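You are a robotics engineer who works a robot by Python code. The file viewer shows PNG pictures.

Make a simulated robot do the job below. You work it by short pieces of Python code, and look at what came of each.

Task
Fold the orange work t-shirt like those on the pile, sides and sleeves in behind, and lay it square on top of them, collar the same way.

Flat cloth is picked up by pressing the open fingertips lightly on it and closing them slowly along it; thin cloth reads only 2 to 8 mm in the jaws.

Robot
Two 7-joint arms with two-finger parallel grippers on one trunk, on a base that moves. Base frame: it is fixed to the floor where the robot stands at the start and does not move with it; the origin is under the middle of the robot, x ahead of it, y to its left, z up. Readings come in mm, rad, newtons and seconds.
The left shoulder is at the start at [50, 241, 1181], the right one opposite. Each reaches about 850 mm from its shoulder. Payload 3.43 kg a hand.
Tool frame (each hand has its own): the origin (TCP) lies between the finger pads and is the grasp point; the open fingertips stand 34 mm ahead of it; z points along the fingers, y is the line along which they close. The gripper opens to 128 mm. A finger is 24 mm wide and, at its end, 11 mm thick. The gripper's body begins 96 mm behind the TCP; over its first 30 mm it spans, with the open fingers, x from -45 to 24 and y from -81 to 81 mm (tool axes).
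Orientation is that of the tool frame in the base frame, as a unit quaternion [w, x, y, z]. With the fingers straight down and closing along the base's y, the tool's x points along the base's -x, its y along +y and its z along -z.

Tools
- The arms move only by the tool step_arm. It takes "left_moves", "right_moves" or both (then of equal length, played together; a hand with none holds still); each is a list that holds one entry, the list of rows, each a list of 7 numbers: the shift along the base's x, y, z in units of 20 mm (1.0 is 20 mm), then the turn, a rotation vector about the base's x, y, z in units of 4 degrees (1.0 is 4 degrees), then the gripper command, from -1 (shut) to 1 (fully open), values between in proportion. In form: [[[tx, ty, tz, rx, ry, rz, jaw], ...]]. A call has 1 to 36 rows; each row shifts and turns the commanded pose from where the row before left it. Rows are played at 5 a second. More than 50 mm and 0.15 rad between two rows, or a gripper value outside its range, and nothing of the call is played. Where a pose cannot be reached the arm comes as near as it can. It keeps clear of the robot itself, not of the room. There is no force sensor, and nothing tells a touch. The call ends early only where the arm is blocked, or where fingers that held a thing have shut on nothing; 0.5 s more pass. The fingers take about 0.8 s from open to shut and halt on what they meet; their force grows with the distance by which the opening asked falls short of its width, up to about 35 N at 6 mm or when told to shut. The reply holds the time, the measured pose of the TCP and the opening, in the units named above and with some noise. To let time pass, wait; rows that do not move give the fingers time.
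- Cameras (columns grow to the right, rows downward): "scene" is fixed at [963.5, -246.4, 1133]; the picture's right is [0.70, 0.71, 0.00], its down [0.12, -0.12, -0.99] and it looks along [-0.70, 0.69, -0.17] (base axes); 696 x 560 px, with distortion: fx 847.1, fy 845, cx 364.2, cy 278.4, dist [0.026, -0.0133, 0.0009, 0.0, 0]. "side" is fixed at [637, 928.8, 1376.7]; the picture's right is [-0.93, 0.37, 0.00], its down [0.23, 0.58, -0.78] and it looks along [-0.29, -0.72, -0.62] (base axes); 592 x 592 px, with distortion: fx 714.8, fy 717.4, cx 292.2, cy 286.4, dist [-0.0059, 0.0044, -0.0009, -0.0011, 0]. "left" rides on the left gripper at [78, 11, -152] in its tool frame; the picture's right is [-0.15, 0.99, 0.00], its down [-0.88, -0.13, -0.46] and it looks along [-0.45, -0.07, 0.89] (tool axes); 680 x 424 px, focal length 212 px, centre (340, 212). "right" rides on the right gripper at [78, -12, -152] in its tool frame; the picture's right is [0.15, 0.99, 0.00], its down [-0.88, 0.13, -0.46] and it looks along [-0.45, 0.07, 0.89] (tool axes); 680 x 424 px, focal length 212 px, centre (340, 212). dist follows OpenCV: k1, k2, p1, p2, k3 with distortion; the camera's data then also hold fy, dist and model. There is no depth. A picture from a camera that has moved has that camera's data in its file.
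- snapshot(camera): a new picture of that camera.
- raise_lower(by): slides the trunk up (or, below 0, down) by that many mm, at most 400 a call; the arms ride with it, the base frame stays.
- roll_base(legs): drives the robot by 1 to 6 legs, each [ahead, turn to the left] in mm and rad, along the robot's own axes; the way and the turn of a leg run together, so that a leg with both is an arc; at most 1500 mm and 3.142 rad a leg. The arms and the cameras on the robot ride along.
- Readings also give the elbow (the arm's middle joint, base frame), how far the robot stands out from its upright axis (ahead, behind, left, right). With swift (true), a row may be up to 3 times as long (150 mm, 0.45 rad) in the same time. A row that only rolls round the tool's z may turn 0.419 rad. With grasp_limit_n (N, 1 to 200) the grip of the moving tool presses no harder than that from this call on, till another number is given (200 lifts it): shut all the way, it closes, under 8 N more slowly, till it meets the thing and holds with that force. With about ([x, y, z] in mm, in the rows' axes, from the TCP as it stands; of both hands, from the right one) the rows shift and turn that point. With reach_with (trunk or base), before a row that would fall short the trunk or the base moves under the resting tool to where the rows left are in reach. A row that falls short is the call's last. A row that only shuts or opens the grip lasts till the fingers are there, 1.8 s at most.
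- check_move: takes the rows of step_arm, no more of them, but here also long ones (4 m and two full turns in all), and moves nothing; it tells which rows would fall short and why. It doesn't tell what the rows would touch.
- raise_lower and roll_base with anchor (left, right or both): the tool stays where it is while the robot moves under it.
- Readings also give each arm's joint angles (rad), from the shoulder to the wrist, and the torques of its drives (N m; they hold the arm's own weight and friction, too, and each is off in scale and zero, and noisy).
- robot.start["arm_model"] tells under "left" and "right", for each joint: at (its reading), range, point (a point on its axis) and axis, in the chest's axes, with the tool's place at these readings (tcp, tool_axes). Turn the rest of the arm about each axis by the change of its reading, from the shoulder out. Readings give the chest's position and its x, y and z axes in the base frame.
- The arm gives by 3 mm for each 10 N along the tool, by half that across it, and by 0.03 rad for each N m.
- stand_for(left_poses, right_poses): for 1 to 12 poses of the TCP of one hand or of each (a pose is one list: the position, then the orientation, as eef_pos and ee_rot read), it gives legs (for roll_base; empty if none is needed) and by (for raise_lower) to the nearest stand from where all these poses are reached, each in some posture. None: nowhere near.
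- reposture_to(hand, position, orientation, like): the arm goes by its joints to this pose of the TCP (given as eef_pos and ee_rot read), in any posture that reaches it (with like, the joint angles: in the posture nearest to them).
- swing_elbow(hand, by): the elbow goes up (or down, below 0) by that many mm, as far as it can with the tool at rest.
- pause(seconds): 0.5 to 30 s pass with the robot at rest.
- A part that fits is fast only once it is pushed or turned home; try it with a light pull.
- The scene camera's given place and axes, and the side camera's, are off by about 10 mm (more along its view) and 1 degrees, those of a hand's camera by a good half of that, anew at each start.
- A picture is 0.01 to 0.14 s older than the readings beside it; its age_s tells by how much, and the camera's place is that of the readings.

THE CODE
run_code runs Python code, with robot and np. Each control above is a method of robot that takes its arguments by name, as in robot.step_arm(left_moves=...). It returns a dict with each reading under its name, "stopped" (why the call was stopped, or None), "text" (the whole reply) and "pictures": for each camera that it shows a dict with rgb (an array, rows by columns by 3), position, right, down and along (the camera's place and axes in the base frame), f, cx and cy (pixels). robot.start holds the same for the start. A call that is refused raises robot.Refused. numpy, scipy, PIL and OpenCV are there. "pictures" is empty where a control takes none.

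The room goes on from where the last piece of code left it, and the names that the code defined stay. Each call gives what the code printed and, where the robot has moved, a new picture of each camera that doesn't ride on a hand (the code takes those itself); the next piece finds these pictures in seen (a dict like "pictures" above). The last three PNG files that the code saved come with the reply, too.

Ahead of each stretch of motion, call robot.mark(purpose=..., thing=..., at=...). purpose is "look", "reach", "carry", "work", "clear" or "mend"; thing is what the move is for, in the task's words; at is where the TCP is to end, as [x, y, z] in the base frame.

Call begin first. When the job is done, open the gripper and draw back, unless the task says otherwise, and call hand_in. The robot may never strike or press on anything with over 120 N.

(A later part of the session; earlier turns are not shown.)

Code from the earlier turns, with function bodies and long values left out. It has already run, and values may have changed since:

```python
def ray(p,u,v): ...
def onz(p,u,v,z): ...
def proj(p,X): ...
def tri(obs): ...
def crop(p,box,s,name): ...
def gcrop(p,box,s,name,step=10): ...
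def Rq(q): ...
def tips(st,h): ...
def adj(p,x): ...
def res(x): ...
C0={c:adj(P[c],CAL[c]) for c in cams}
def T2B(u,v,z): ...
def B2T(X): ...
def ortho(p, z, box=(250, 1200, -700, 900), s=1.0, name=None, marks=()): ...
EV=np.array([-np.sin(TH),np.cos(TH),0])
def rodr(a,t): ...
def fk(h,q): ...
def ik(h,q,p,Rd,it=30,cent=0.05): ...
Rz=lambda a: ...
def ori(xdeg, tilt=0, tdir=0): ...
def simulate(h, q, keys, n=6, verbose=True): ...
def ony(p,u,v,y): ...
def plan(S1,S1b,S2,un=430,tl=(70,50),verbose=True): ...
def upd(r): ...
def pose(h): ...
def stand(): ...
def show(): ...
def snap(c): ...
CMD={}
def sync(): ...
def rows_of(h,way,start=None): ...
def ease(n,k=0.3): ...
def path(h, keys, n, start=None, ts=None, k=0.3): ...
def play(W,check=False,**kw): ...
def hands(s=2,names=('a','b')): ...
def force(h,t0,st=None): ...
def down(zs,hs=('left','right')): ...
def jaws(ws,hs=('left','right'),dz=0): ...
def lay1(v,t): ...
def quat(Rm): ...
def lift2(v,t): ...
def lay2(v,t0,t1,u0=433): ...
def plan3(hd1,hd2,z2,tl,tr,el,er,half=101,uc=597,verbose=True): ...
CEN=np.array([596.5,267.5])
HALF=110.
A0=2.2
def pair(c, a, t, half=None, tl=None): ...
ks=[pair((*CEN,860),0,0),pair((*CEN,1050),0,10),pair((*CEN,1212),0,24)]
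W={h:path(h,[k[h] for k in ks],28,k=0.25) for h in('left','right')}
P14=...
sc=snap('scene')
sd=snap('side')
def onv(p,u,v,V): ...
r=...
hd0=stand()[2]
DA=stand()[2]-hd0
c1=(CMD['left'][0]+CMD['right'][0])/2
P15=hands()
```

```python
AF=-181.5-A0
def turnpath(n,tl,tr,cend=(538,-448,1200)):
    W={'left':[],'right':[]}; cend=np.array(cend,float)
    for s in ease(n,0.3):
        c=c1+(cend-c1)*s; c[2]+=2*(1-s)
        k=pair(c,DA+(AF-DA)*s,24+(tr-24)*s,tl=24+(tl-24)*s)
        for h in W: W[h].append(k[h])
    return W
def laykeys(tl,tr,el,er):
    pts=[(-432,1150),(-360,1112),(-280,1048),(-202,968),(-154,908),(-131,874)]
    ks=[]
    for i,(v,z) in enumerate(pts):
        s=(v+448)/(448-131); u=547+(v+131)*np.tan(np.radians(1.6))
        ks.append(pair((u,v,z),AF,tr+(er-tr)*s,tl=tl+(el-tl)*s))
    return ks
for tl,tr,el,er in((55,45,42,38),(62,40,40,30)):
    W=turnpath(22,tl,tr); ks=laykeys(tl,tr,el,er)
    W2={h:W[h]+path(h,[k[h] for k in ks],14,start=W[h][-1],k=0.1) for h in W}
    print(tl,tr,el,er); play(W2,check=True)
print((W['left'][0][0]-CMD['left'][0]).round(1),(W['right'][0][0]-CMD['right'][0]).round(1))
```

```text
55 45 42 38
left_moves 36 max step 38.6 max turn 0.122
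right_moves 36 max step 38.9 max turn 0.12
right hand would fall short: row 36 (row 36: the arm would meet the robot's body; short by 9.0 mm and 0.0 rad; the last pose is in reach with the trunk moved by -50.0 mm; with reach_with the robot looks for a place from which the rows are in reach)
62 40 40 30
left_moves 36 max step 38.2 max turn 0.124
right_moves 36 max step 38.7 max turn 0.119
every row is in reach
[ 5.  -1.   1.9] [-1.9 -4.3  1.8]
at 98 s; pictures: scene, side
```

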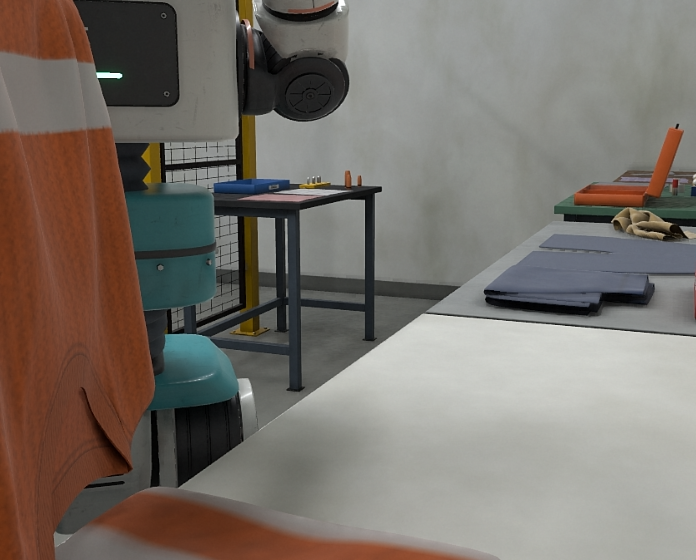

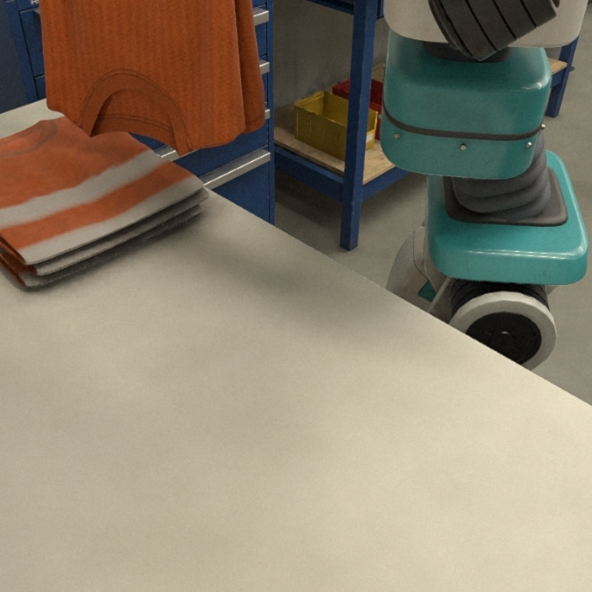

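```python
for tl,tr,el,er in((48,42,32,26),(55,42,34,26),(62,40,40,28)):
    W=turnpath(22,tl,tr); ks=laykeys(tl,tr,el,er)
    W2={h:W[h]+path(h,[k[h] for k in ks],14,start=W[h][-1],k=0.1) for h in W}
    r=play(W2,check=True)
    if 'every row is in reach' in r['text']:
        print(tl,tr,el,er); play(turnpath(28,tl,tr)); P16=hands(); break
```

```text
left_moves 36 max step 38.4 max turn 0.121
right_moves 36 max step 38.4 max turn 0.12
left hand would fall short: row 21, 22 (row 21: the arm is stretched; short by 6.0 mm and 0.035 rad; another posture of the arm reaches the last pose; with reach_with the robot looks for a place from which the rows are in reach)
left_moves 36 max step 38.2 max turn 0.122
right_moves 36 max step 38.4 max turn 0.12
every row is in reach
55 42 34 26
left_moves 28 max step 22.4 max turn 0.096
right_moves 28 max step 10.2 max turn 0.094
t 107.9 stopped None stand [ 141.1  165.2  -54.1 1181.7]
left tip [ 647.3 -451.4 1199.5] z [-0.03 -0.82 -0.58] x [ 1.   -0.04  0.  ] w 7.8 q [1.85, 0.15, -1.51, 0.52, 1.91, -0.94, -1.91] tq [20.15, 0.45, 3.95, 0.17, 0.14, 1.1, -0.01] elb [ 565.   44. 1268.]
right tip [ 427.9 -445.5 1199.4] z [-0.03 -0.67 -0.74] x [ 1.   -0.04  0.  ] w 7.1 q [2.0, 0.05, -1.56, 0.93, -2.0, 1.79, -0.17] tq [14.87, 0.24, 3.2, -1.99, -1.17, -0.03, 0.19] elb [ 148. -241. 1311.]
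left meas-cmd [-0.7 -0.5 -0.5]
right meas-cmd [-0.1 -0.4 -0.6]
at 109 s; pictures: scene, side, a.png, b.png
```

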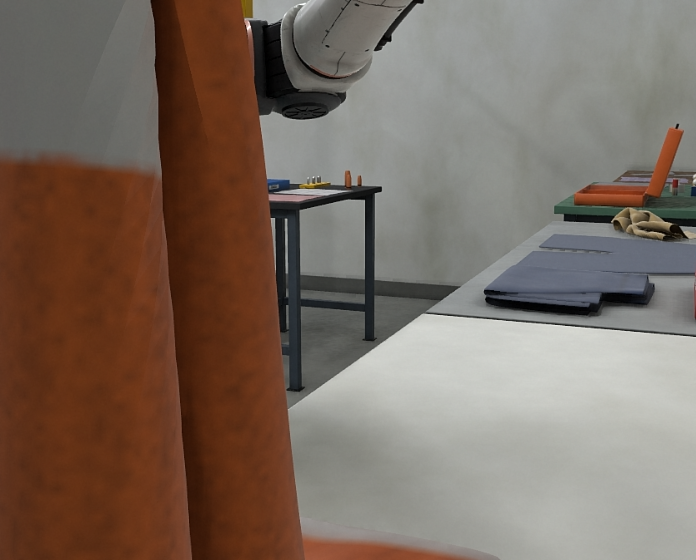

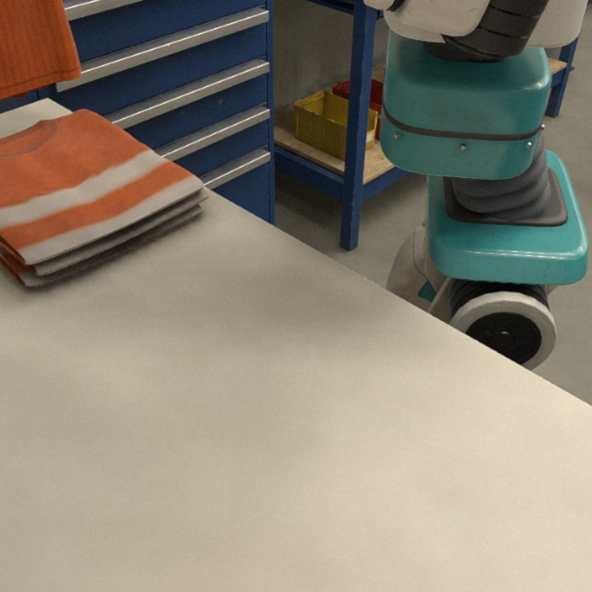

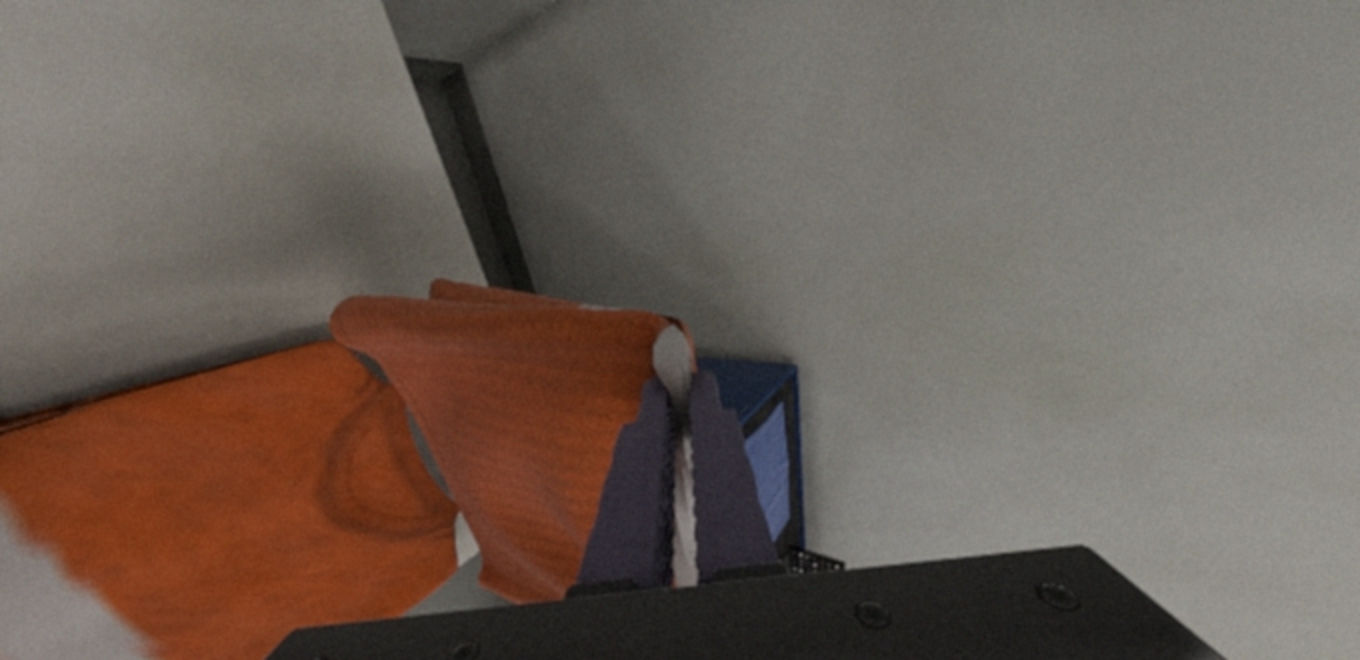

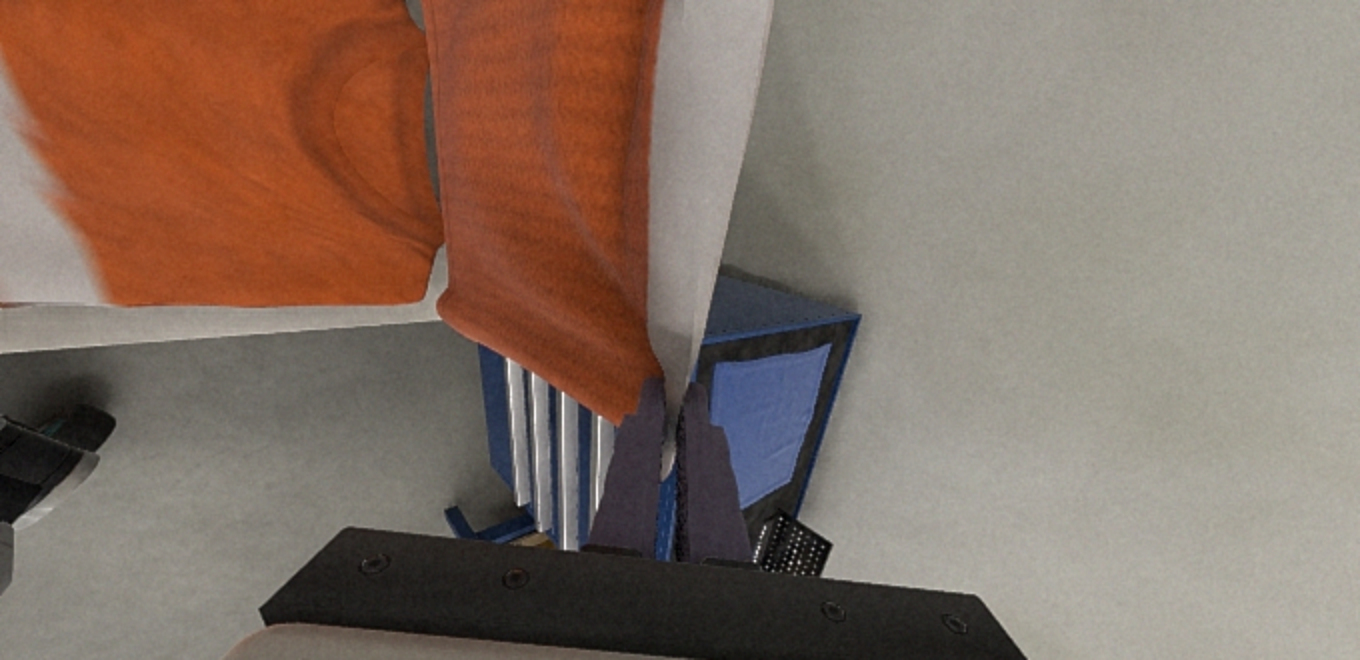

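```python
sd=snap('side')
X,r=tri([(sd,80,77),(P16['right'],220,152),(P16['left'],241,290)]); print('hem near',B2T(X).round(),r)
print('hem far', B2T(onz(P16['left'],170,160,912)).round(), 'shoulder far',B2T(onz(P16['left'],217,143,895)).round())
for n,o in dict(ns=[(P16['right'],211,150),(C0['side'],84,108),(C0['left'],84,272)],colN=[(P16['right'],222,120),(C0['side'],41,120.5),(P15['right'],259,187.5)]).items():
    X,r=tri(o); print(n,B2T(X).round(),r)
ortho(P16['left'],849,box=(330,780,-560,-60),s=2,name='a.png')
ortho(P16['right'],849,box=(330,780,-560,-60),s=2,name='b.png')
ortho(P15['right'],849,box=(330,780,-560,-60),s=2,name='c.png')
```

```text
hem near [ 401. -423.  903.] [array([-4.4,  1.5]), array([-1.4,  3.2]), array([0.5, 0.4])]
hem far [ 689. -422.  912.] shoulder far [ 693. -506.  895.]
ns [ 398. -423.  849.] [array([-0.7, -0.1]), array([-1.,  1.]), array([-1.7,  0. ])]
colN [ 458. -456.  840.] [array([ 0. , -2.4]), array([ 0.6, -1. ]), array([-1.1, -0.8])]
at 112 s; pictures: a.png, b.png, c.png
```

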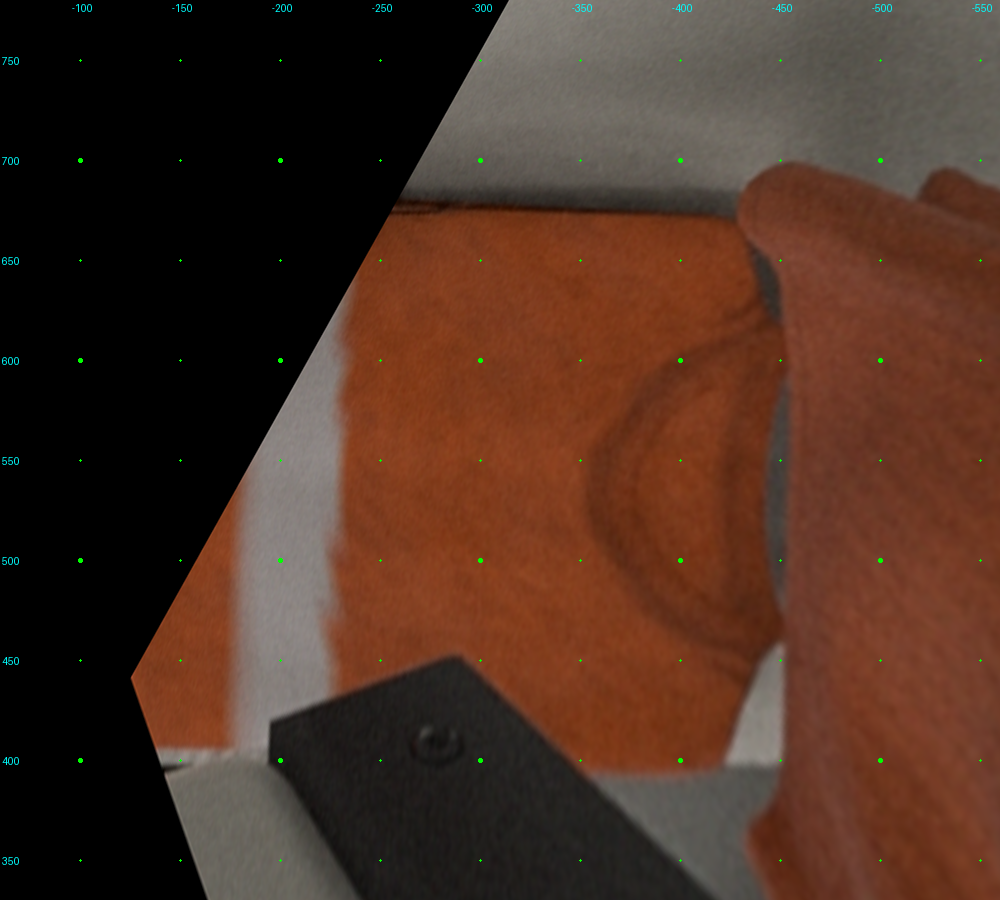

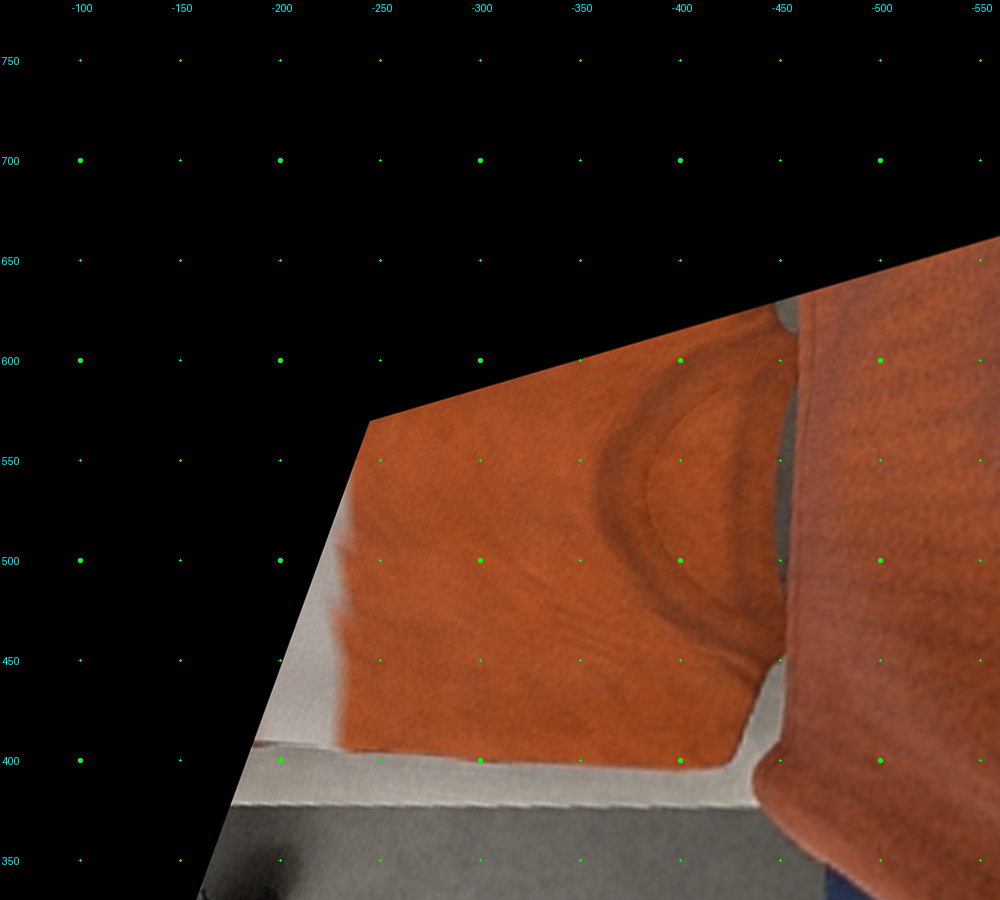

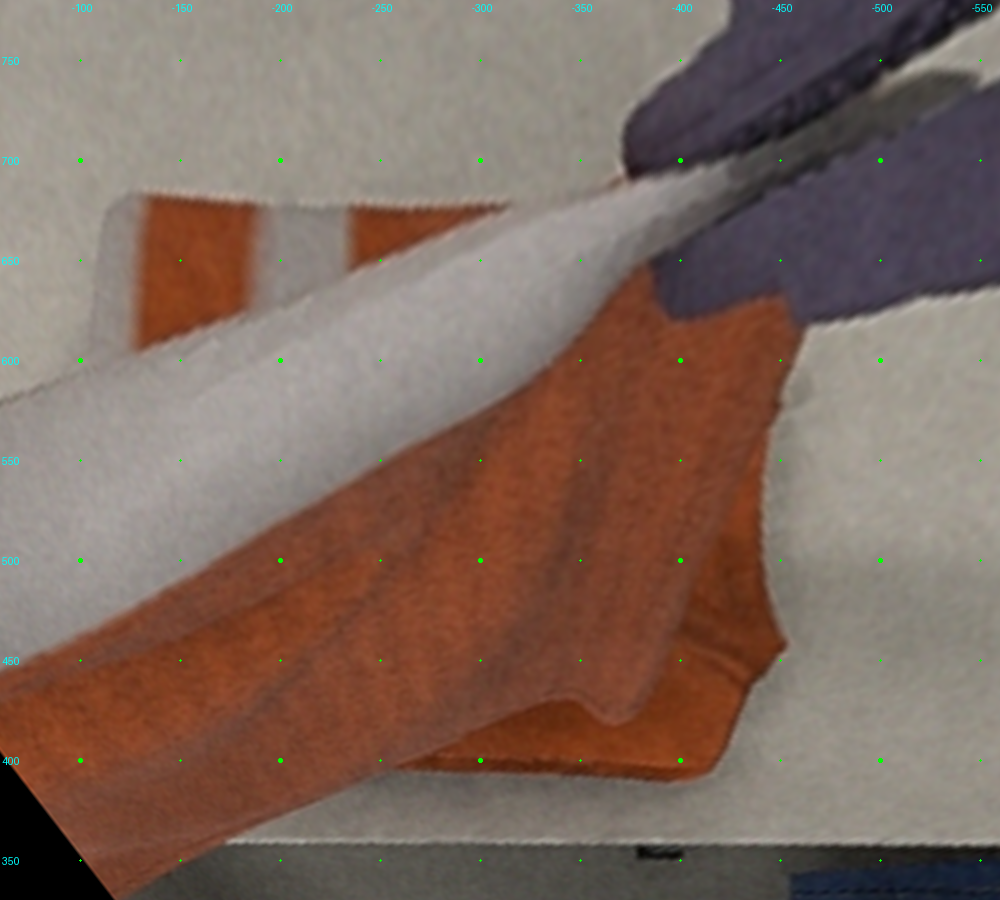

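```python
def laykeys(tl,tr,el,er):
    pts=[(-440,1155),(-368,1116),(-284,1050),(-204,968),(-156,908),(-133,874)]
    ks=[]
    for i,(v,z) in enumerate(pts):
        s=(v+448)/(448-133); u=546.5+(v+133)*np.tan(np.radians(1.9))
        ks.append(pair((u,v,z),AF-0.5*s,tr+(er-tr)*s,half=110-1.5*s,tl=tl+(el-tl)*s))
    return ks
ks=laykeys(55,42,34,26)
W={h:path(h,[k[h] for k in ks],30,k=0.2) for h in('left','right')}
robot.mark(purpose='carry',thing='folded orange t-shirt onto the pile',at=T2B(655,-118,902).round().tolist())
r=play(W,check=True)
if 'every row is in reach' in r['text']:
    play(W); P17=hands()
    ortho(snap('side'),870,box=(330,780,-520,-40),s=2,name='c.png')
```

```text
left_moves 30 max step 20.6 max turn 0.019
right_moves 30 max step 20.7 max turn 0.014
every row is in reach
left_moves 30 max step 20.6 max turn 0.019
right_moves 30 max step 20.7 max turn 0.014
t 118.9 stopped None stand [ 141.1  165.2  -54.1 1182.1]
left tip [ 654.8 -136.9  874.5] z [-0.03 -0.56 -0.83] x [ 1.   -0.05  0.  ] w 7.8 q [1.67, 1.11, -1.96, 1.86, 1.45, -0.67, -1.45] tq [9.68, -0.5, 5.7, -0.08, 0.07, -0.07, -0.04] elb [ 678.  300. 1189.]
right tip [ 437.9 -130.4  875. ] z [-0.02 -0.44 -0.9 ] x [ 1.   -0.05  0.  ] w 7.1 q [1.66, -0.24, -1.85, 1.52, -1.77, 1.62, 0.88] tq [10.57, -2.79, 4.57, -0.41, 0.29, -0.07, 0.06] elb [ 226. -201. 1203.]
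left meas-cmd [-0.1 -0.1  0.5]
right meas-cmd [-0.2 -1.1  1. ]
at 120 s; pictures: scene, side, a.png, b.png, c.png
```

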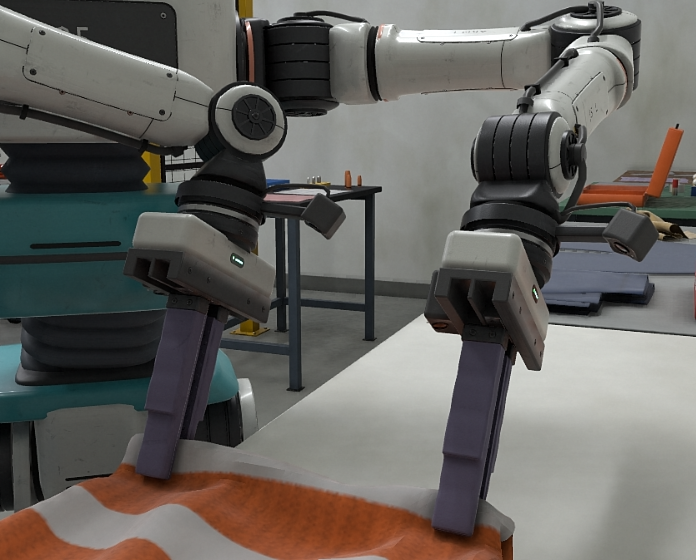

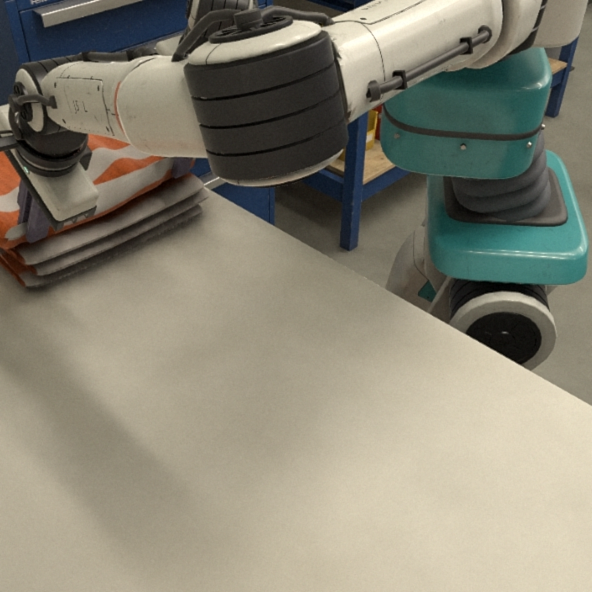

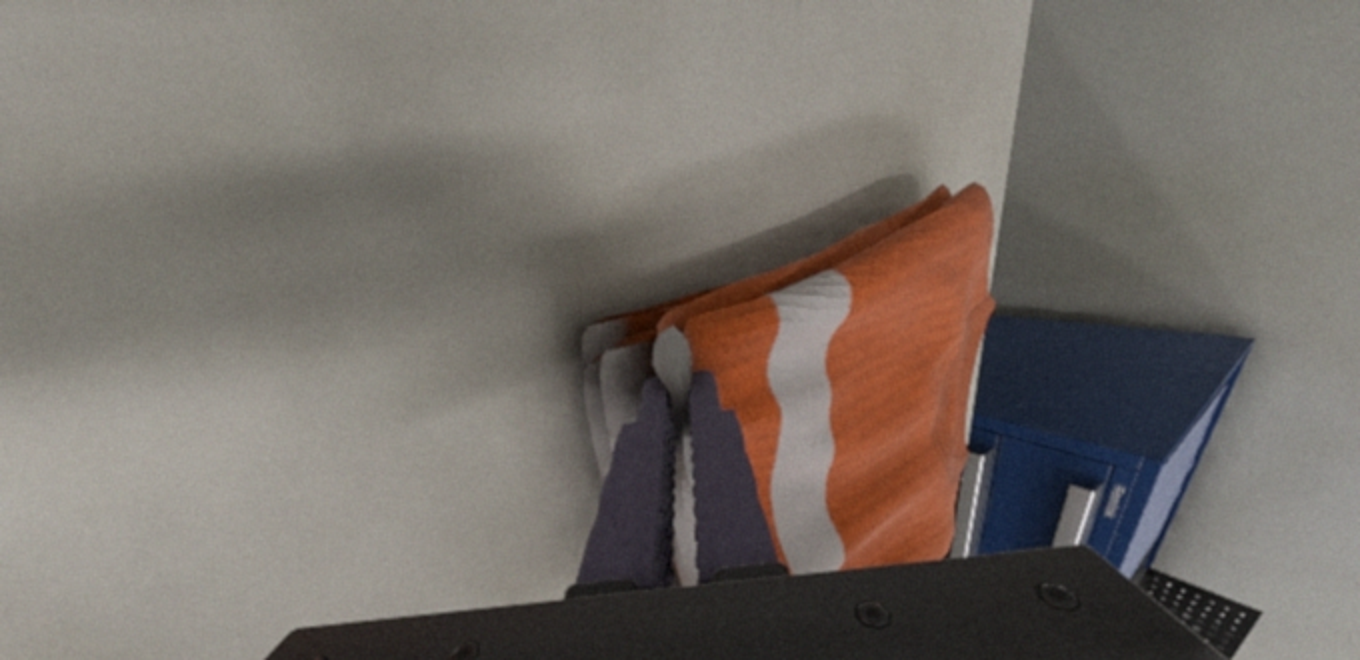

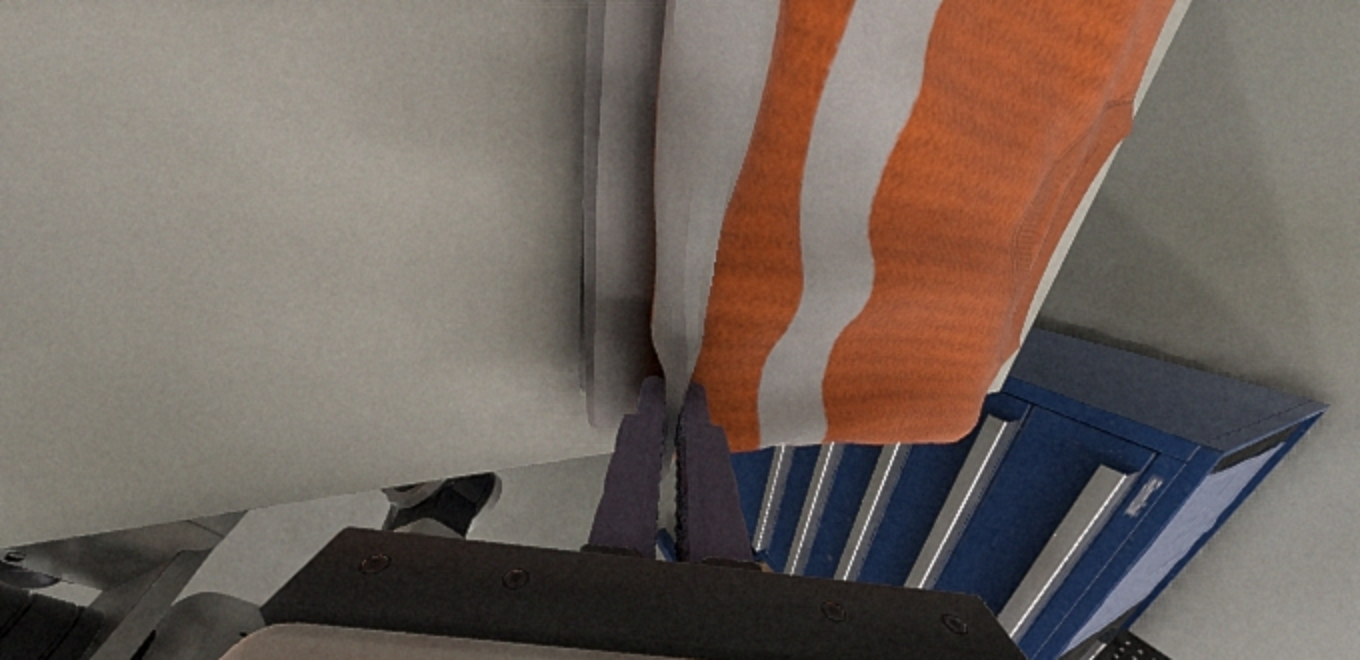

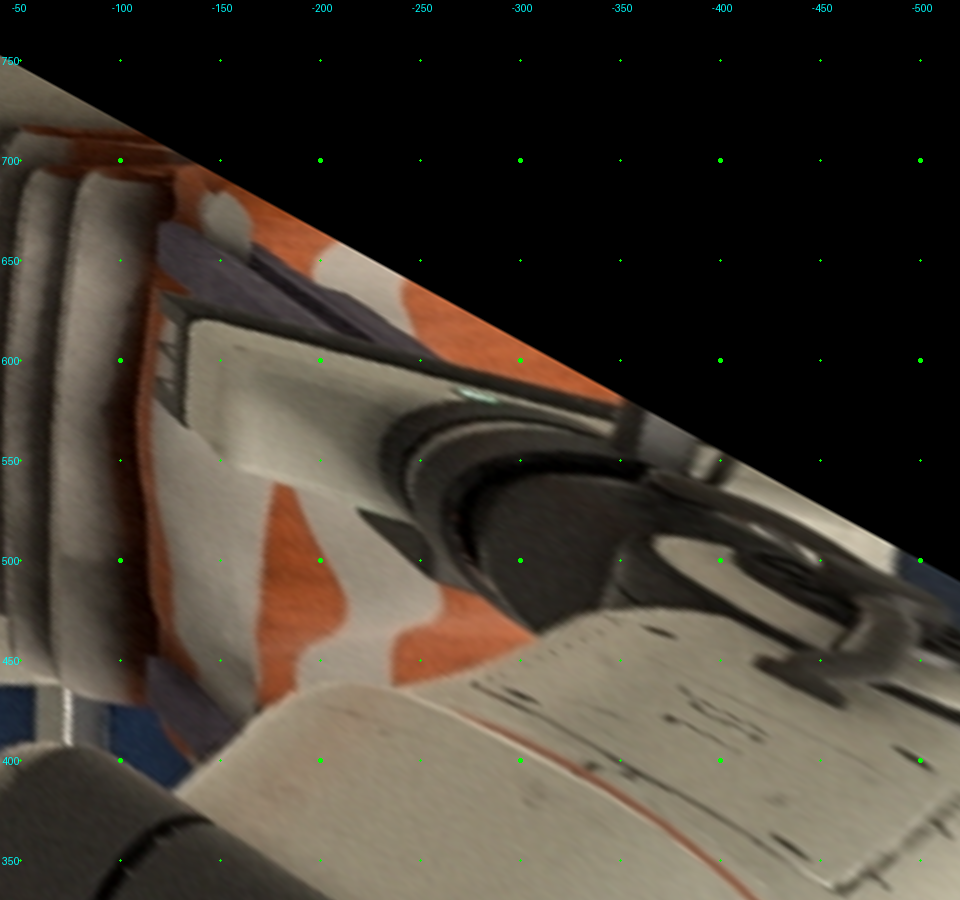

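```python
Lp,Rp=P17['left'],P17['right']
X,r=tri([(Lp,496,148.5),(Rp,565,66)]); print('far tip',B2T(X).round(),r)
X,r=tri([(Lp,483,228),(Rp,510,174)]); print('near tip',B2T(X).round(),r)
for z in(860,870,880): print(z,'far sh',B2T(onz(Lp,489,92,z)).round(),'far hem',B2T(onz(Lp,472,92,z-10)).round(),'near sh',B2T(onz(Rp,486,216,z)).round())
ortho(Lp,872,box=(330,780,-520,-40),s=2,name='a.png')
ortho(Rp,872,box=(330,780,-520,-40),s=2,name='b.png')
gcrop(Lp,(270,70,520,300),5,'c.png',step=20)
```

```text
far tip [ 603. -487.  856.] [array([ 2.3, -0.1]), array([-3.1,  0.1])]
near tip [ 446. -463.  864.] [array([1.8, 0.2]), array([-2.2, -0.5])]
860 far sh [ 702. -419.  860.] far hem [ 707. -392.  850.] near sh [ 360. -468.  860.]
870 far sh [ 704. -397.  870.] far hem [ 709. -373.  860.] near sh [ 369. -445.  870.]
880 far sh [ 706. -375.  880.] far hem [ 710. -354.  870.] near sh [ 378. -422.  880.]
at 120 s; pictures: a.png, b.png, c.png
```

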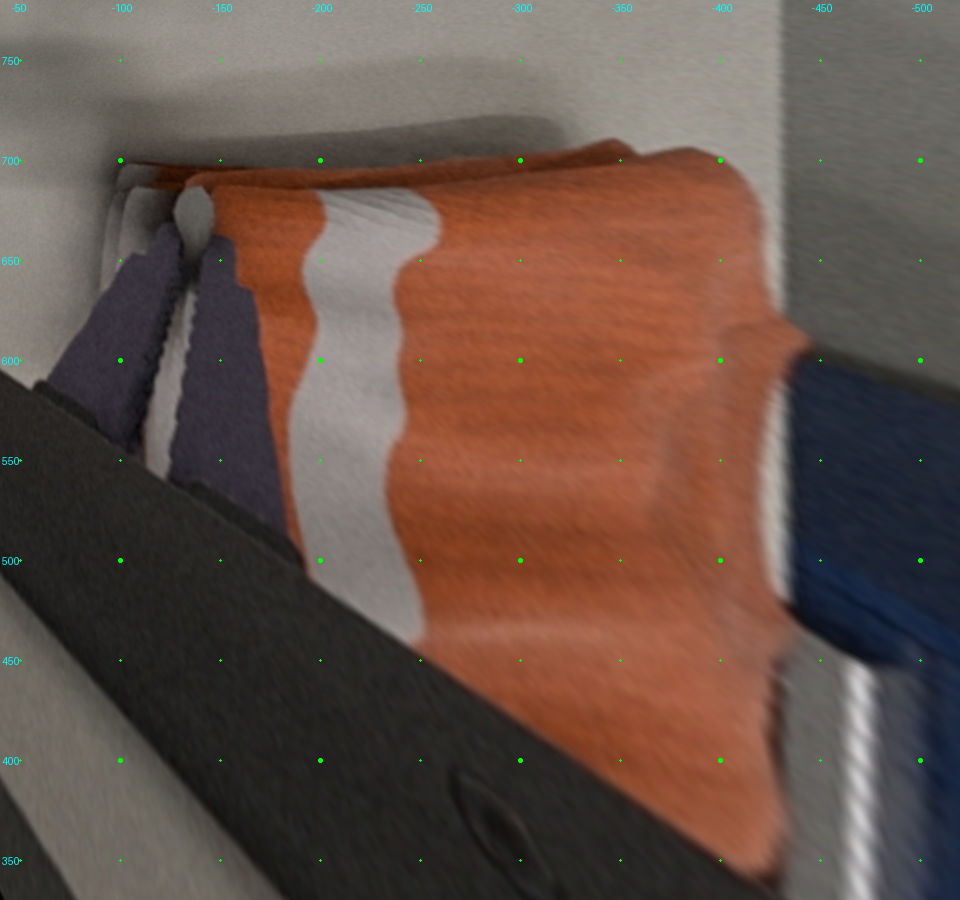

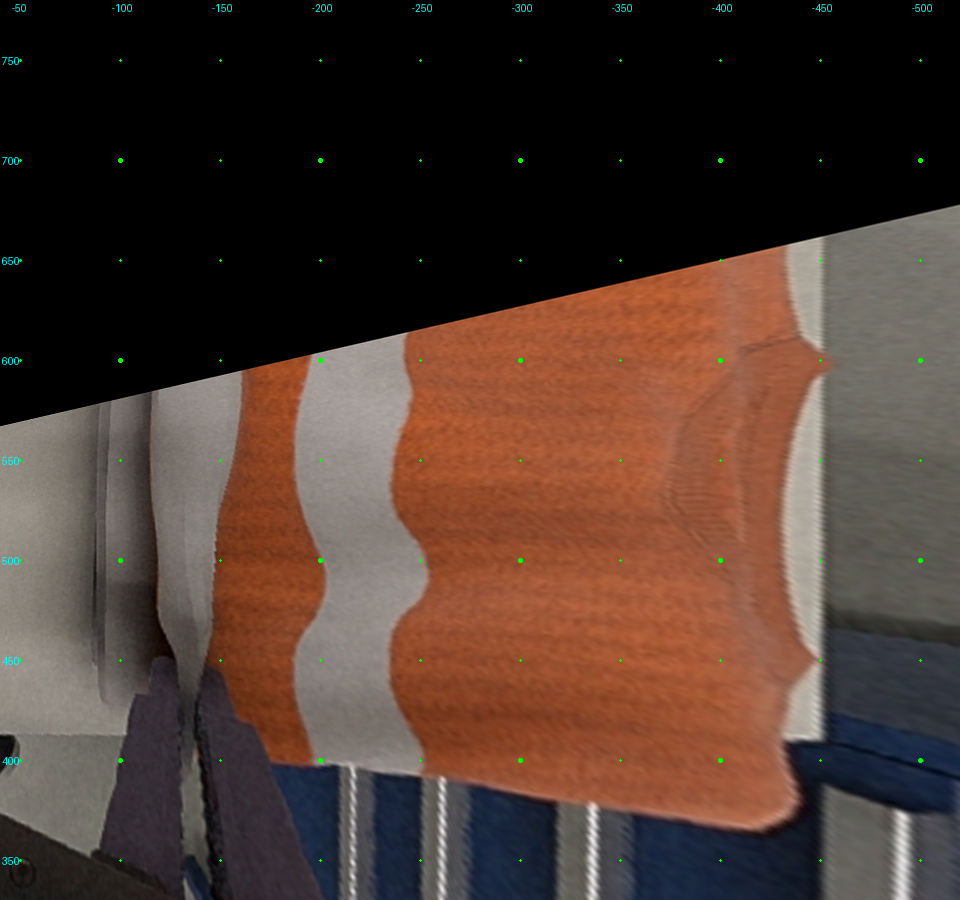

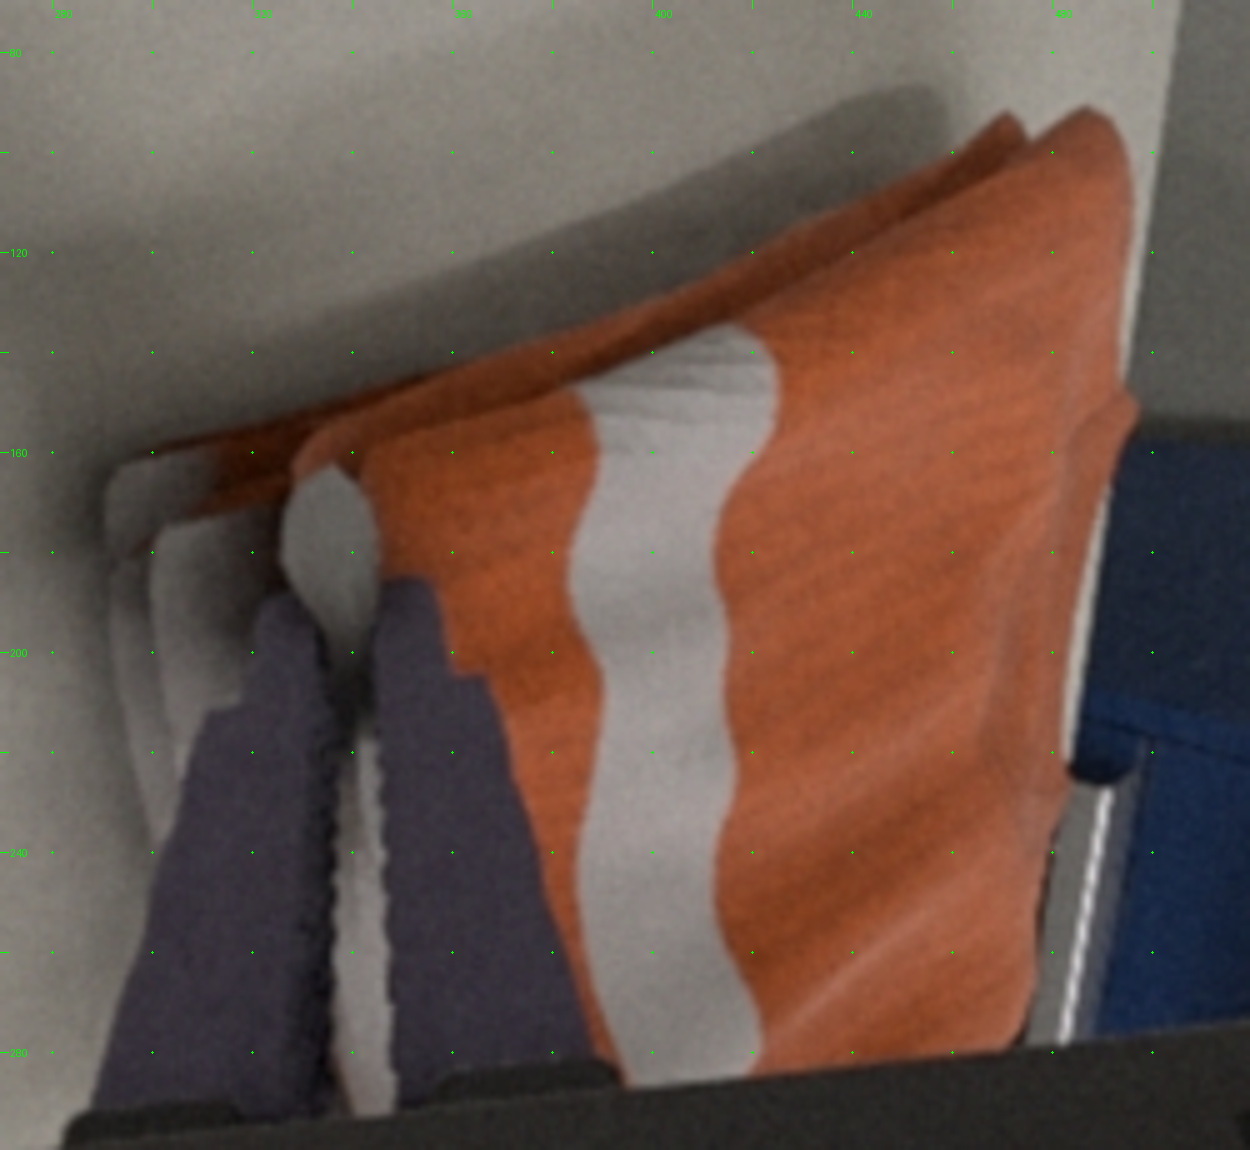

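```python
robot.mark(purpose='clear',thing='folded orange t-shirt: let go on the pile',at=T2B(650,-200,1080).round().tolist())
W={}
k0=pair((547,-126,873),AF-0.5,23,half=108.5,tl=33)
for h,e,t in(('left',(660,-230,1060),35),('right',(450,-250,1050),18)):
    w1=path(h,[k0[h]],3); p,Rm,_=w1[-1]; back=-Rm[:,2]
    w1+=[(p+[0,0,1],Rm,20),(p+[0,0,3],Rm,32),(p+[0,0,5],Rm,40),(p+[0,1,8],Rm,44)]
    w1+=path(h,[(p+[0,14,62],Rz(AF)@ori(181.5,t,91.5),50),(e,Rz(AF)@ori(181.5,t,91.5),50)],13,start=w1[-1],ts=[0.33,1])
    W[h]=w1
r=play(W,check=True)
if 'every row is in reach' in r['text']:
    play(W); P18=hands(); 
    gcrop(snap('side'),(0,60,260,310),5,'c.png',step=20)
```

```text
left_moves 20 max step 30.4 max turn 0.011
right_moves 20 max step 34.0 max turn 0.027
every row is in reach
left_moves 20 max step 30.4 max turn 0.011
right_moves 20 max step 34.0 max turn 0.027
t 125.1 stopped None stand [ 141.1  165.2  -54.1 1182. ]
left tip [ 659.4 -230.2 1059.9] z [-0.02 -0.57 -0.82] x [ 1.   -0.04  0.  ] w 50.4 q [1.94, 0.83, -1.78, 1.54, 1.79, -1.03, -1.53] tq [14.59, -1.31, 6.76, -1.44, -0.11, 0.69, 0.09] elb [ 667.  223. 1258.]
right tip [ 450.1 -250.3 1050.3] z [-0.01 -0.31 -0.95] x [ 1.   -0.04 -0.  ] w 51.2 q [1.88, 0.01, -1.58, 1.27, -1.57, 1.76, 0.33] tq [13.17, 0.29, 3.86, -1.57, -0.54, 0.12, 0.06] elb [ 166. -245. 1276.]
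left meas-cmd [-0.6 -0.2 -0.1]
right meas-cmd [ 0.1 -0.3  0.3]
at 125 s; pictures: scene, side, a.png, b.png, c.png
```

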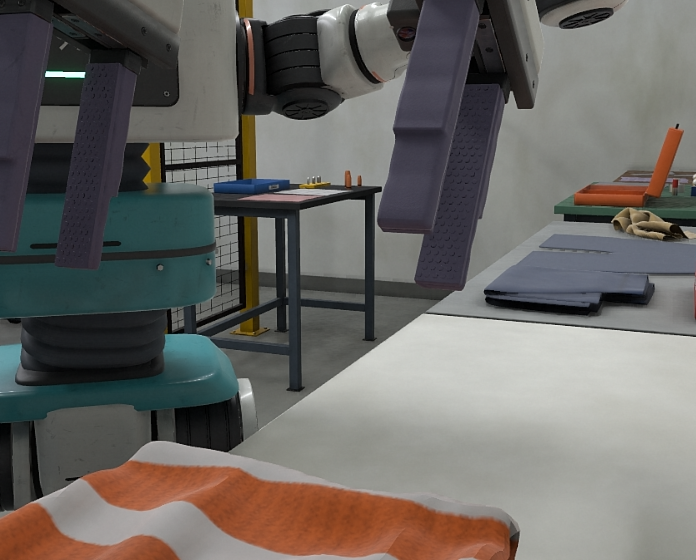

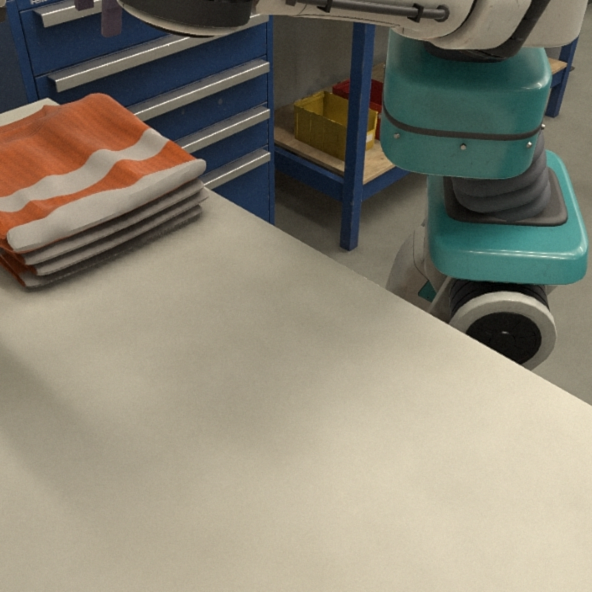

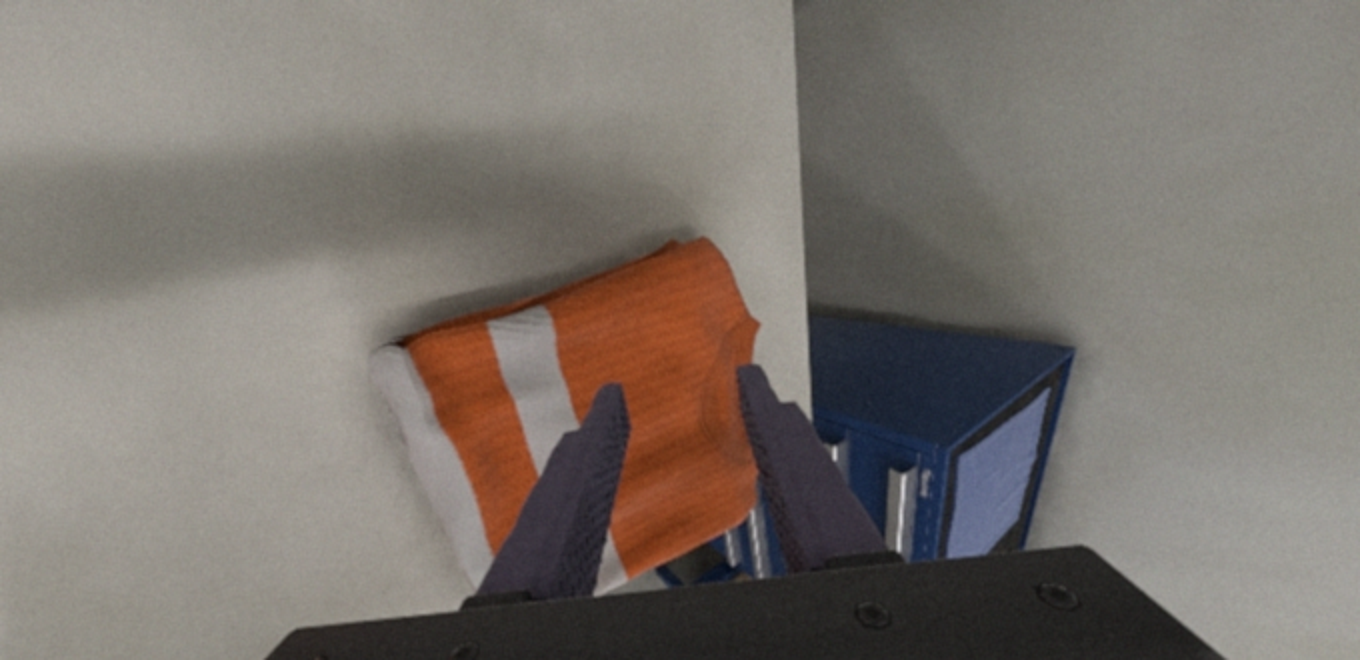

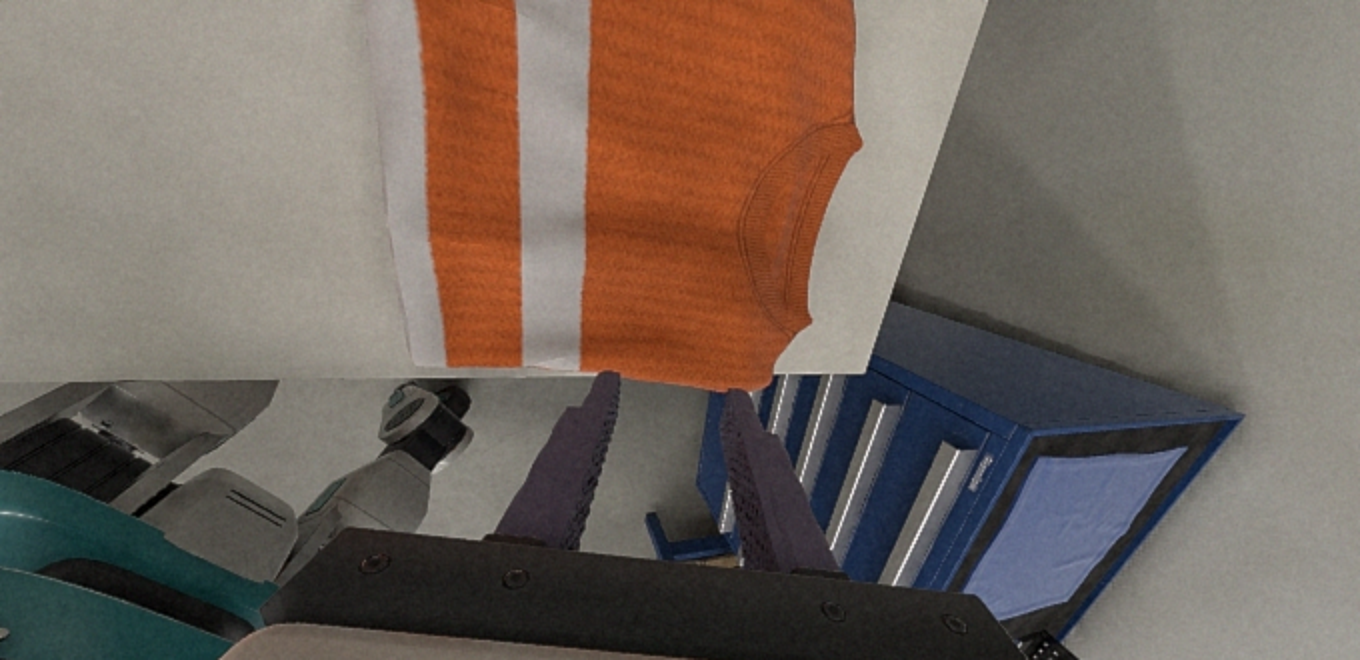

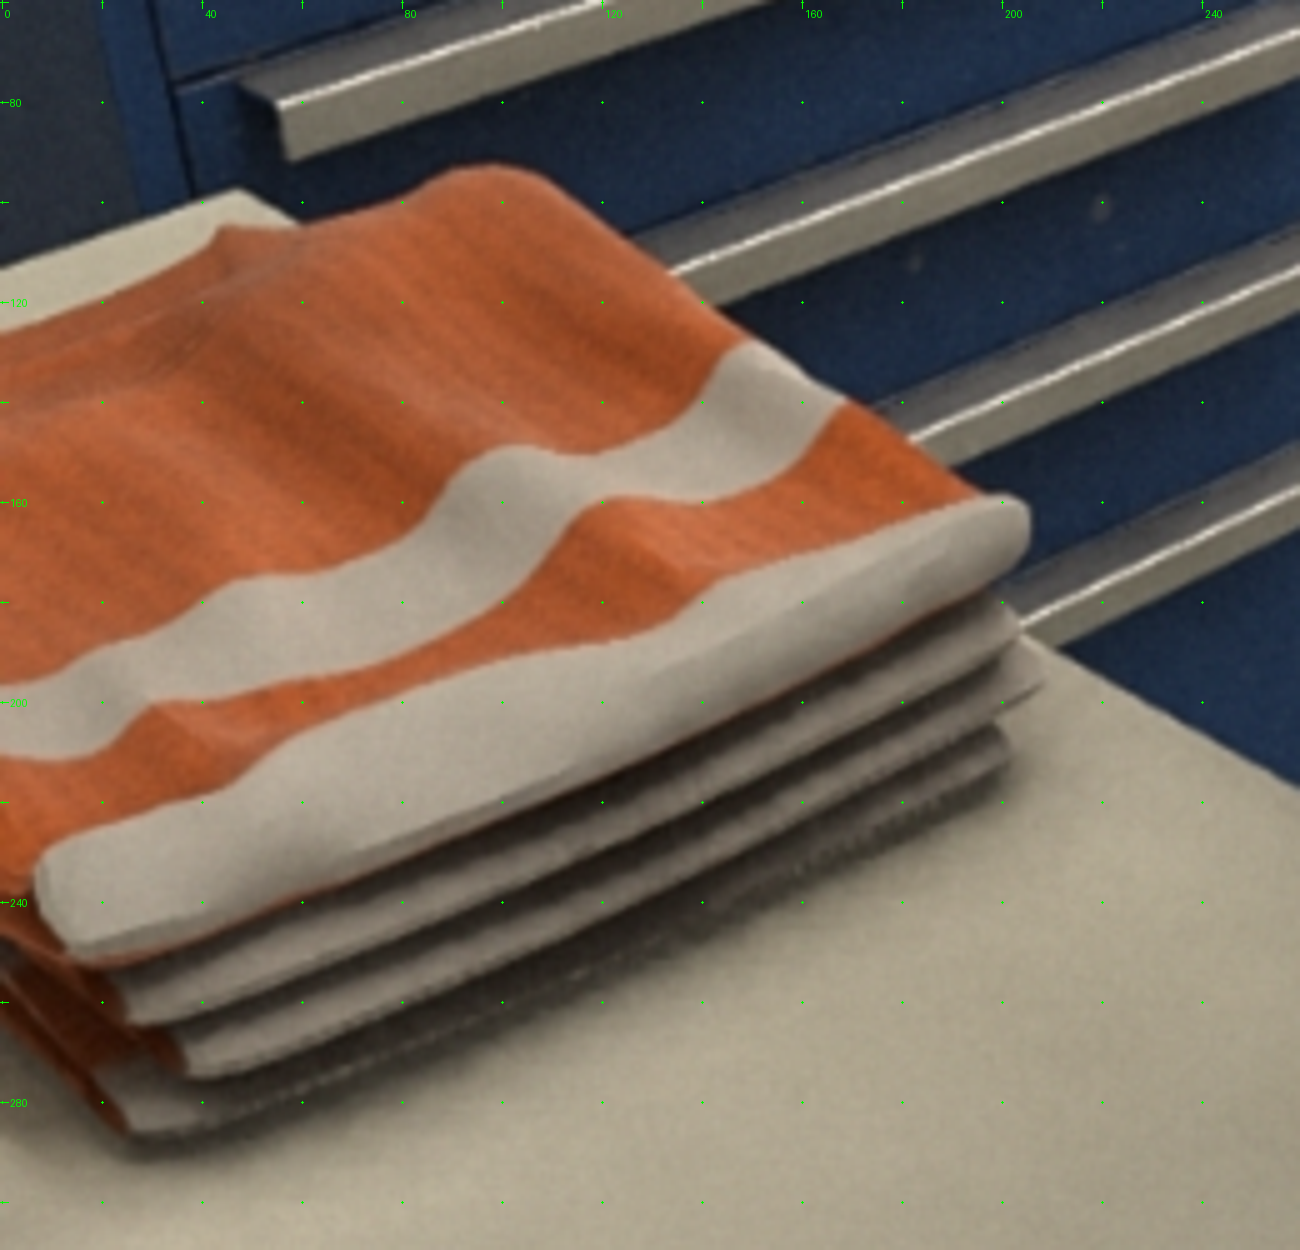

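```python
Lp,Rp=P18['left'],P18['right']; sd=snap('side'); sc=snap('scene')
pts=dict(nearTip=[(Rp,406,161),(sd,44,104.5)],farTip=[(Rp,431,72),(Lp,380,161.5)],nearSh=[(Rp,384,193),(sd,102,93),(Lp,373,259)],
 nearFold=[(Rp,207,182),(sd,205,162),(sc,150,442)],farFold=[(Lp,188,176),(sd,8,240),(sc,517,522)],farSh=[(Lp,353,118.5),(P17['left'],488,92)],farHem=[(Lp,336,120),(P17['left'],471,92)],
 s2near=[(Rp,290,185),(sd,149,127.5)],s2nearb=[(Rp,261.5,183),(sd,169,140)])
for n,o in pts.items():
    X,r=tri(o); print(n,B2T(X).round(),r)
pm=[(396,-423),(672,-432),(412,-99),(683,-112),(458,-456)]
ortho(Lp,868,box=(330,780,-520,-40),s=2,name='a.png',marks=pm)
ortho(Rp,872,box=(330,780,-520,-40),s=2,name='b.png',marks=pm)
```

```text
nearTip [ 443. -468.  857.] [array([-0.3,  0.3]), array([-0.6, -0. ])]
farTip [ 601. -468.  861.] [array([-1.2,  0.2]), array([ 0.8, -0.3])]
nearSh [ 375. -403.  879.] [array([-6.9,  2.9]), array([-3.3, -1.7]), array([ 2.6, -2.7])]
nearFold [ 409. -102.  883.] [array([-1.7,  0.2]), array([-0.9, -0.6]), array([-1.5,  2. ])]
farFold [ 691. -122.  882.] [array([ 1.4, -2.4]), array([2.2, 1.2]), array([-0.9, -4.1])]
farSh [ 703. -404.  865.] [array([-0. , -0.2]), array([-0. ,  0.3])]
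farHem [ 708. -369.  861.] [array([-0.1, -0.6]), array([-0.1,  0.8])]
s2near [ 406. -226.  889.] [array([ 0.2, -0.5]), array([ 0.6, -0.3])]
s2nearb [ 407. -181.  886.] [array([-0.1,  0.3]), array([-0.3,  0.2])]
at 125 s; pictures: a.png, b.png
```

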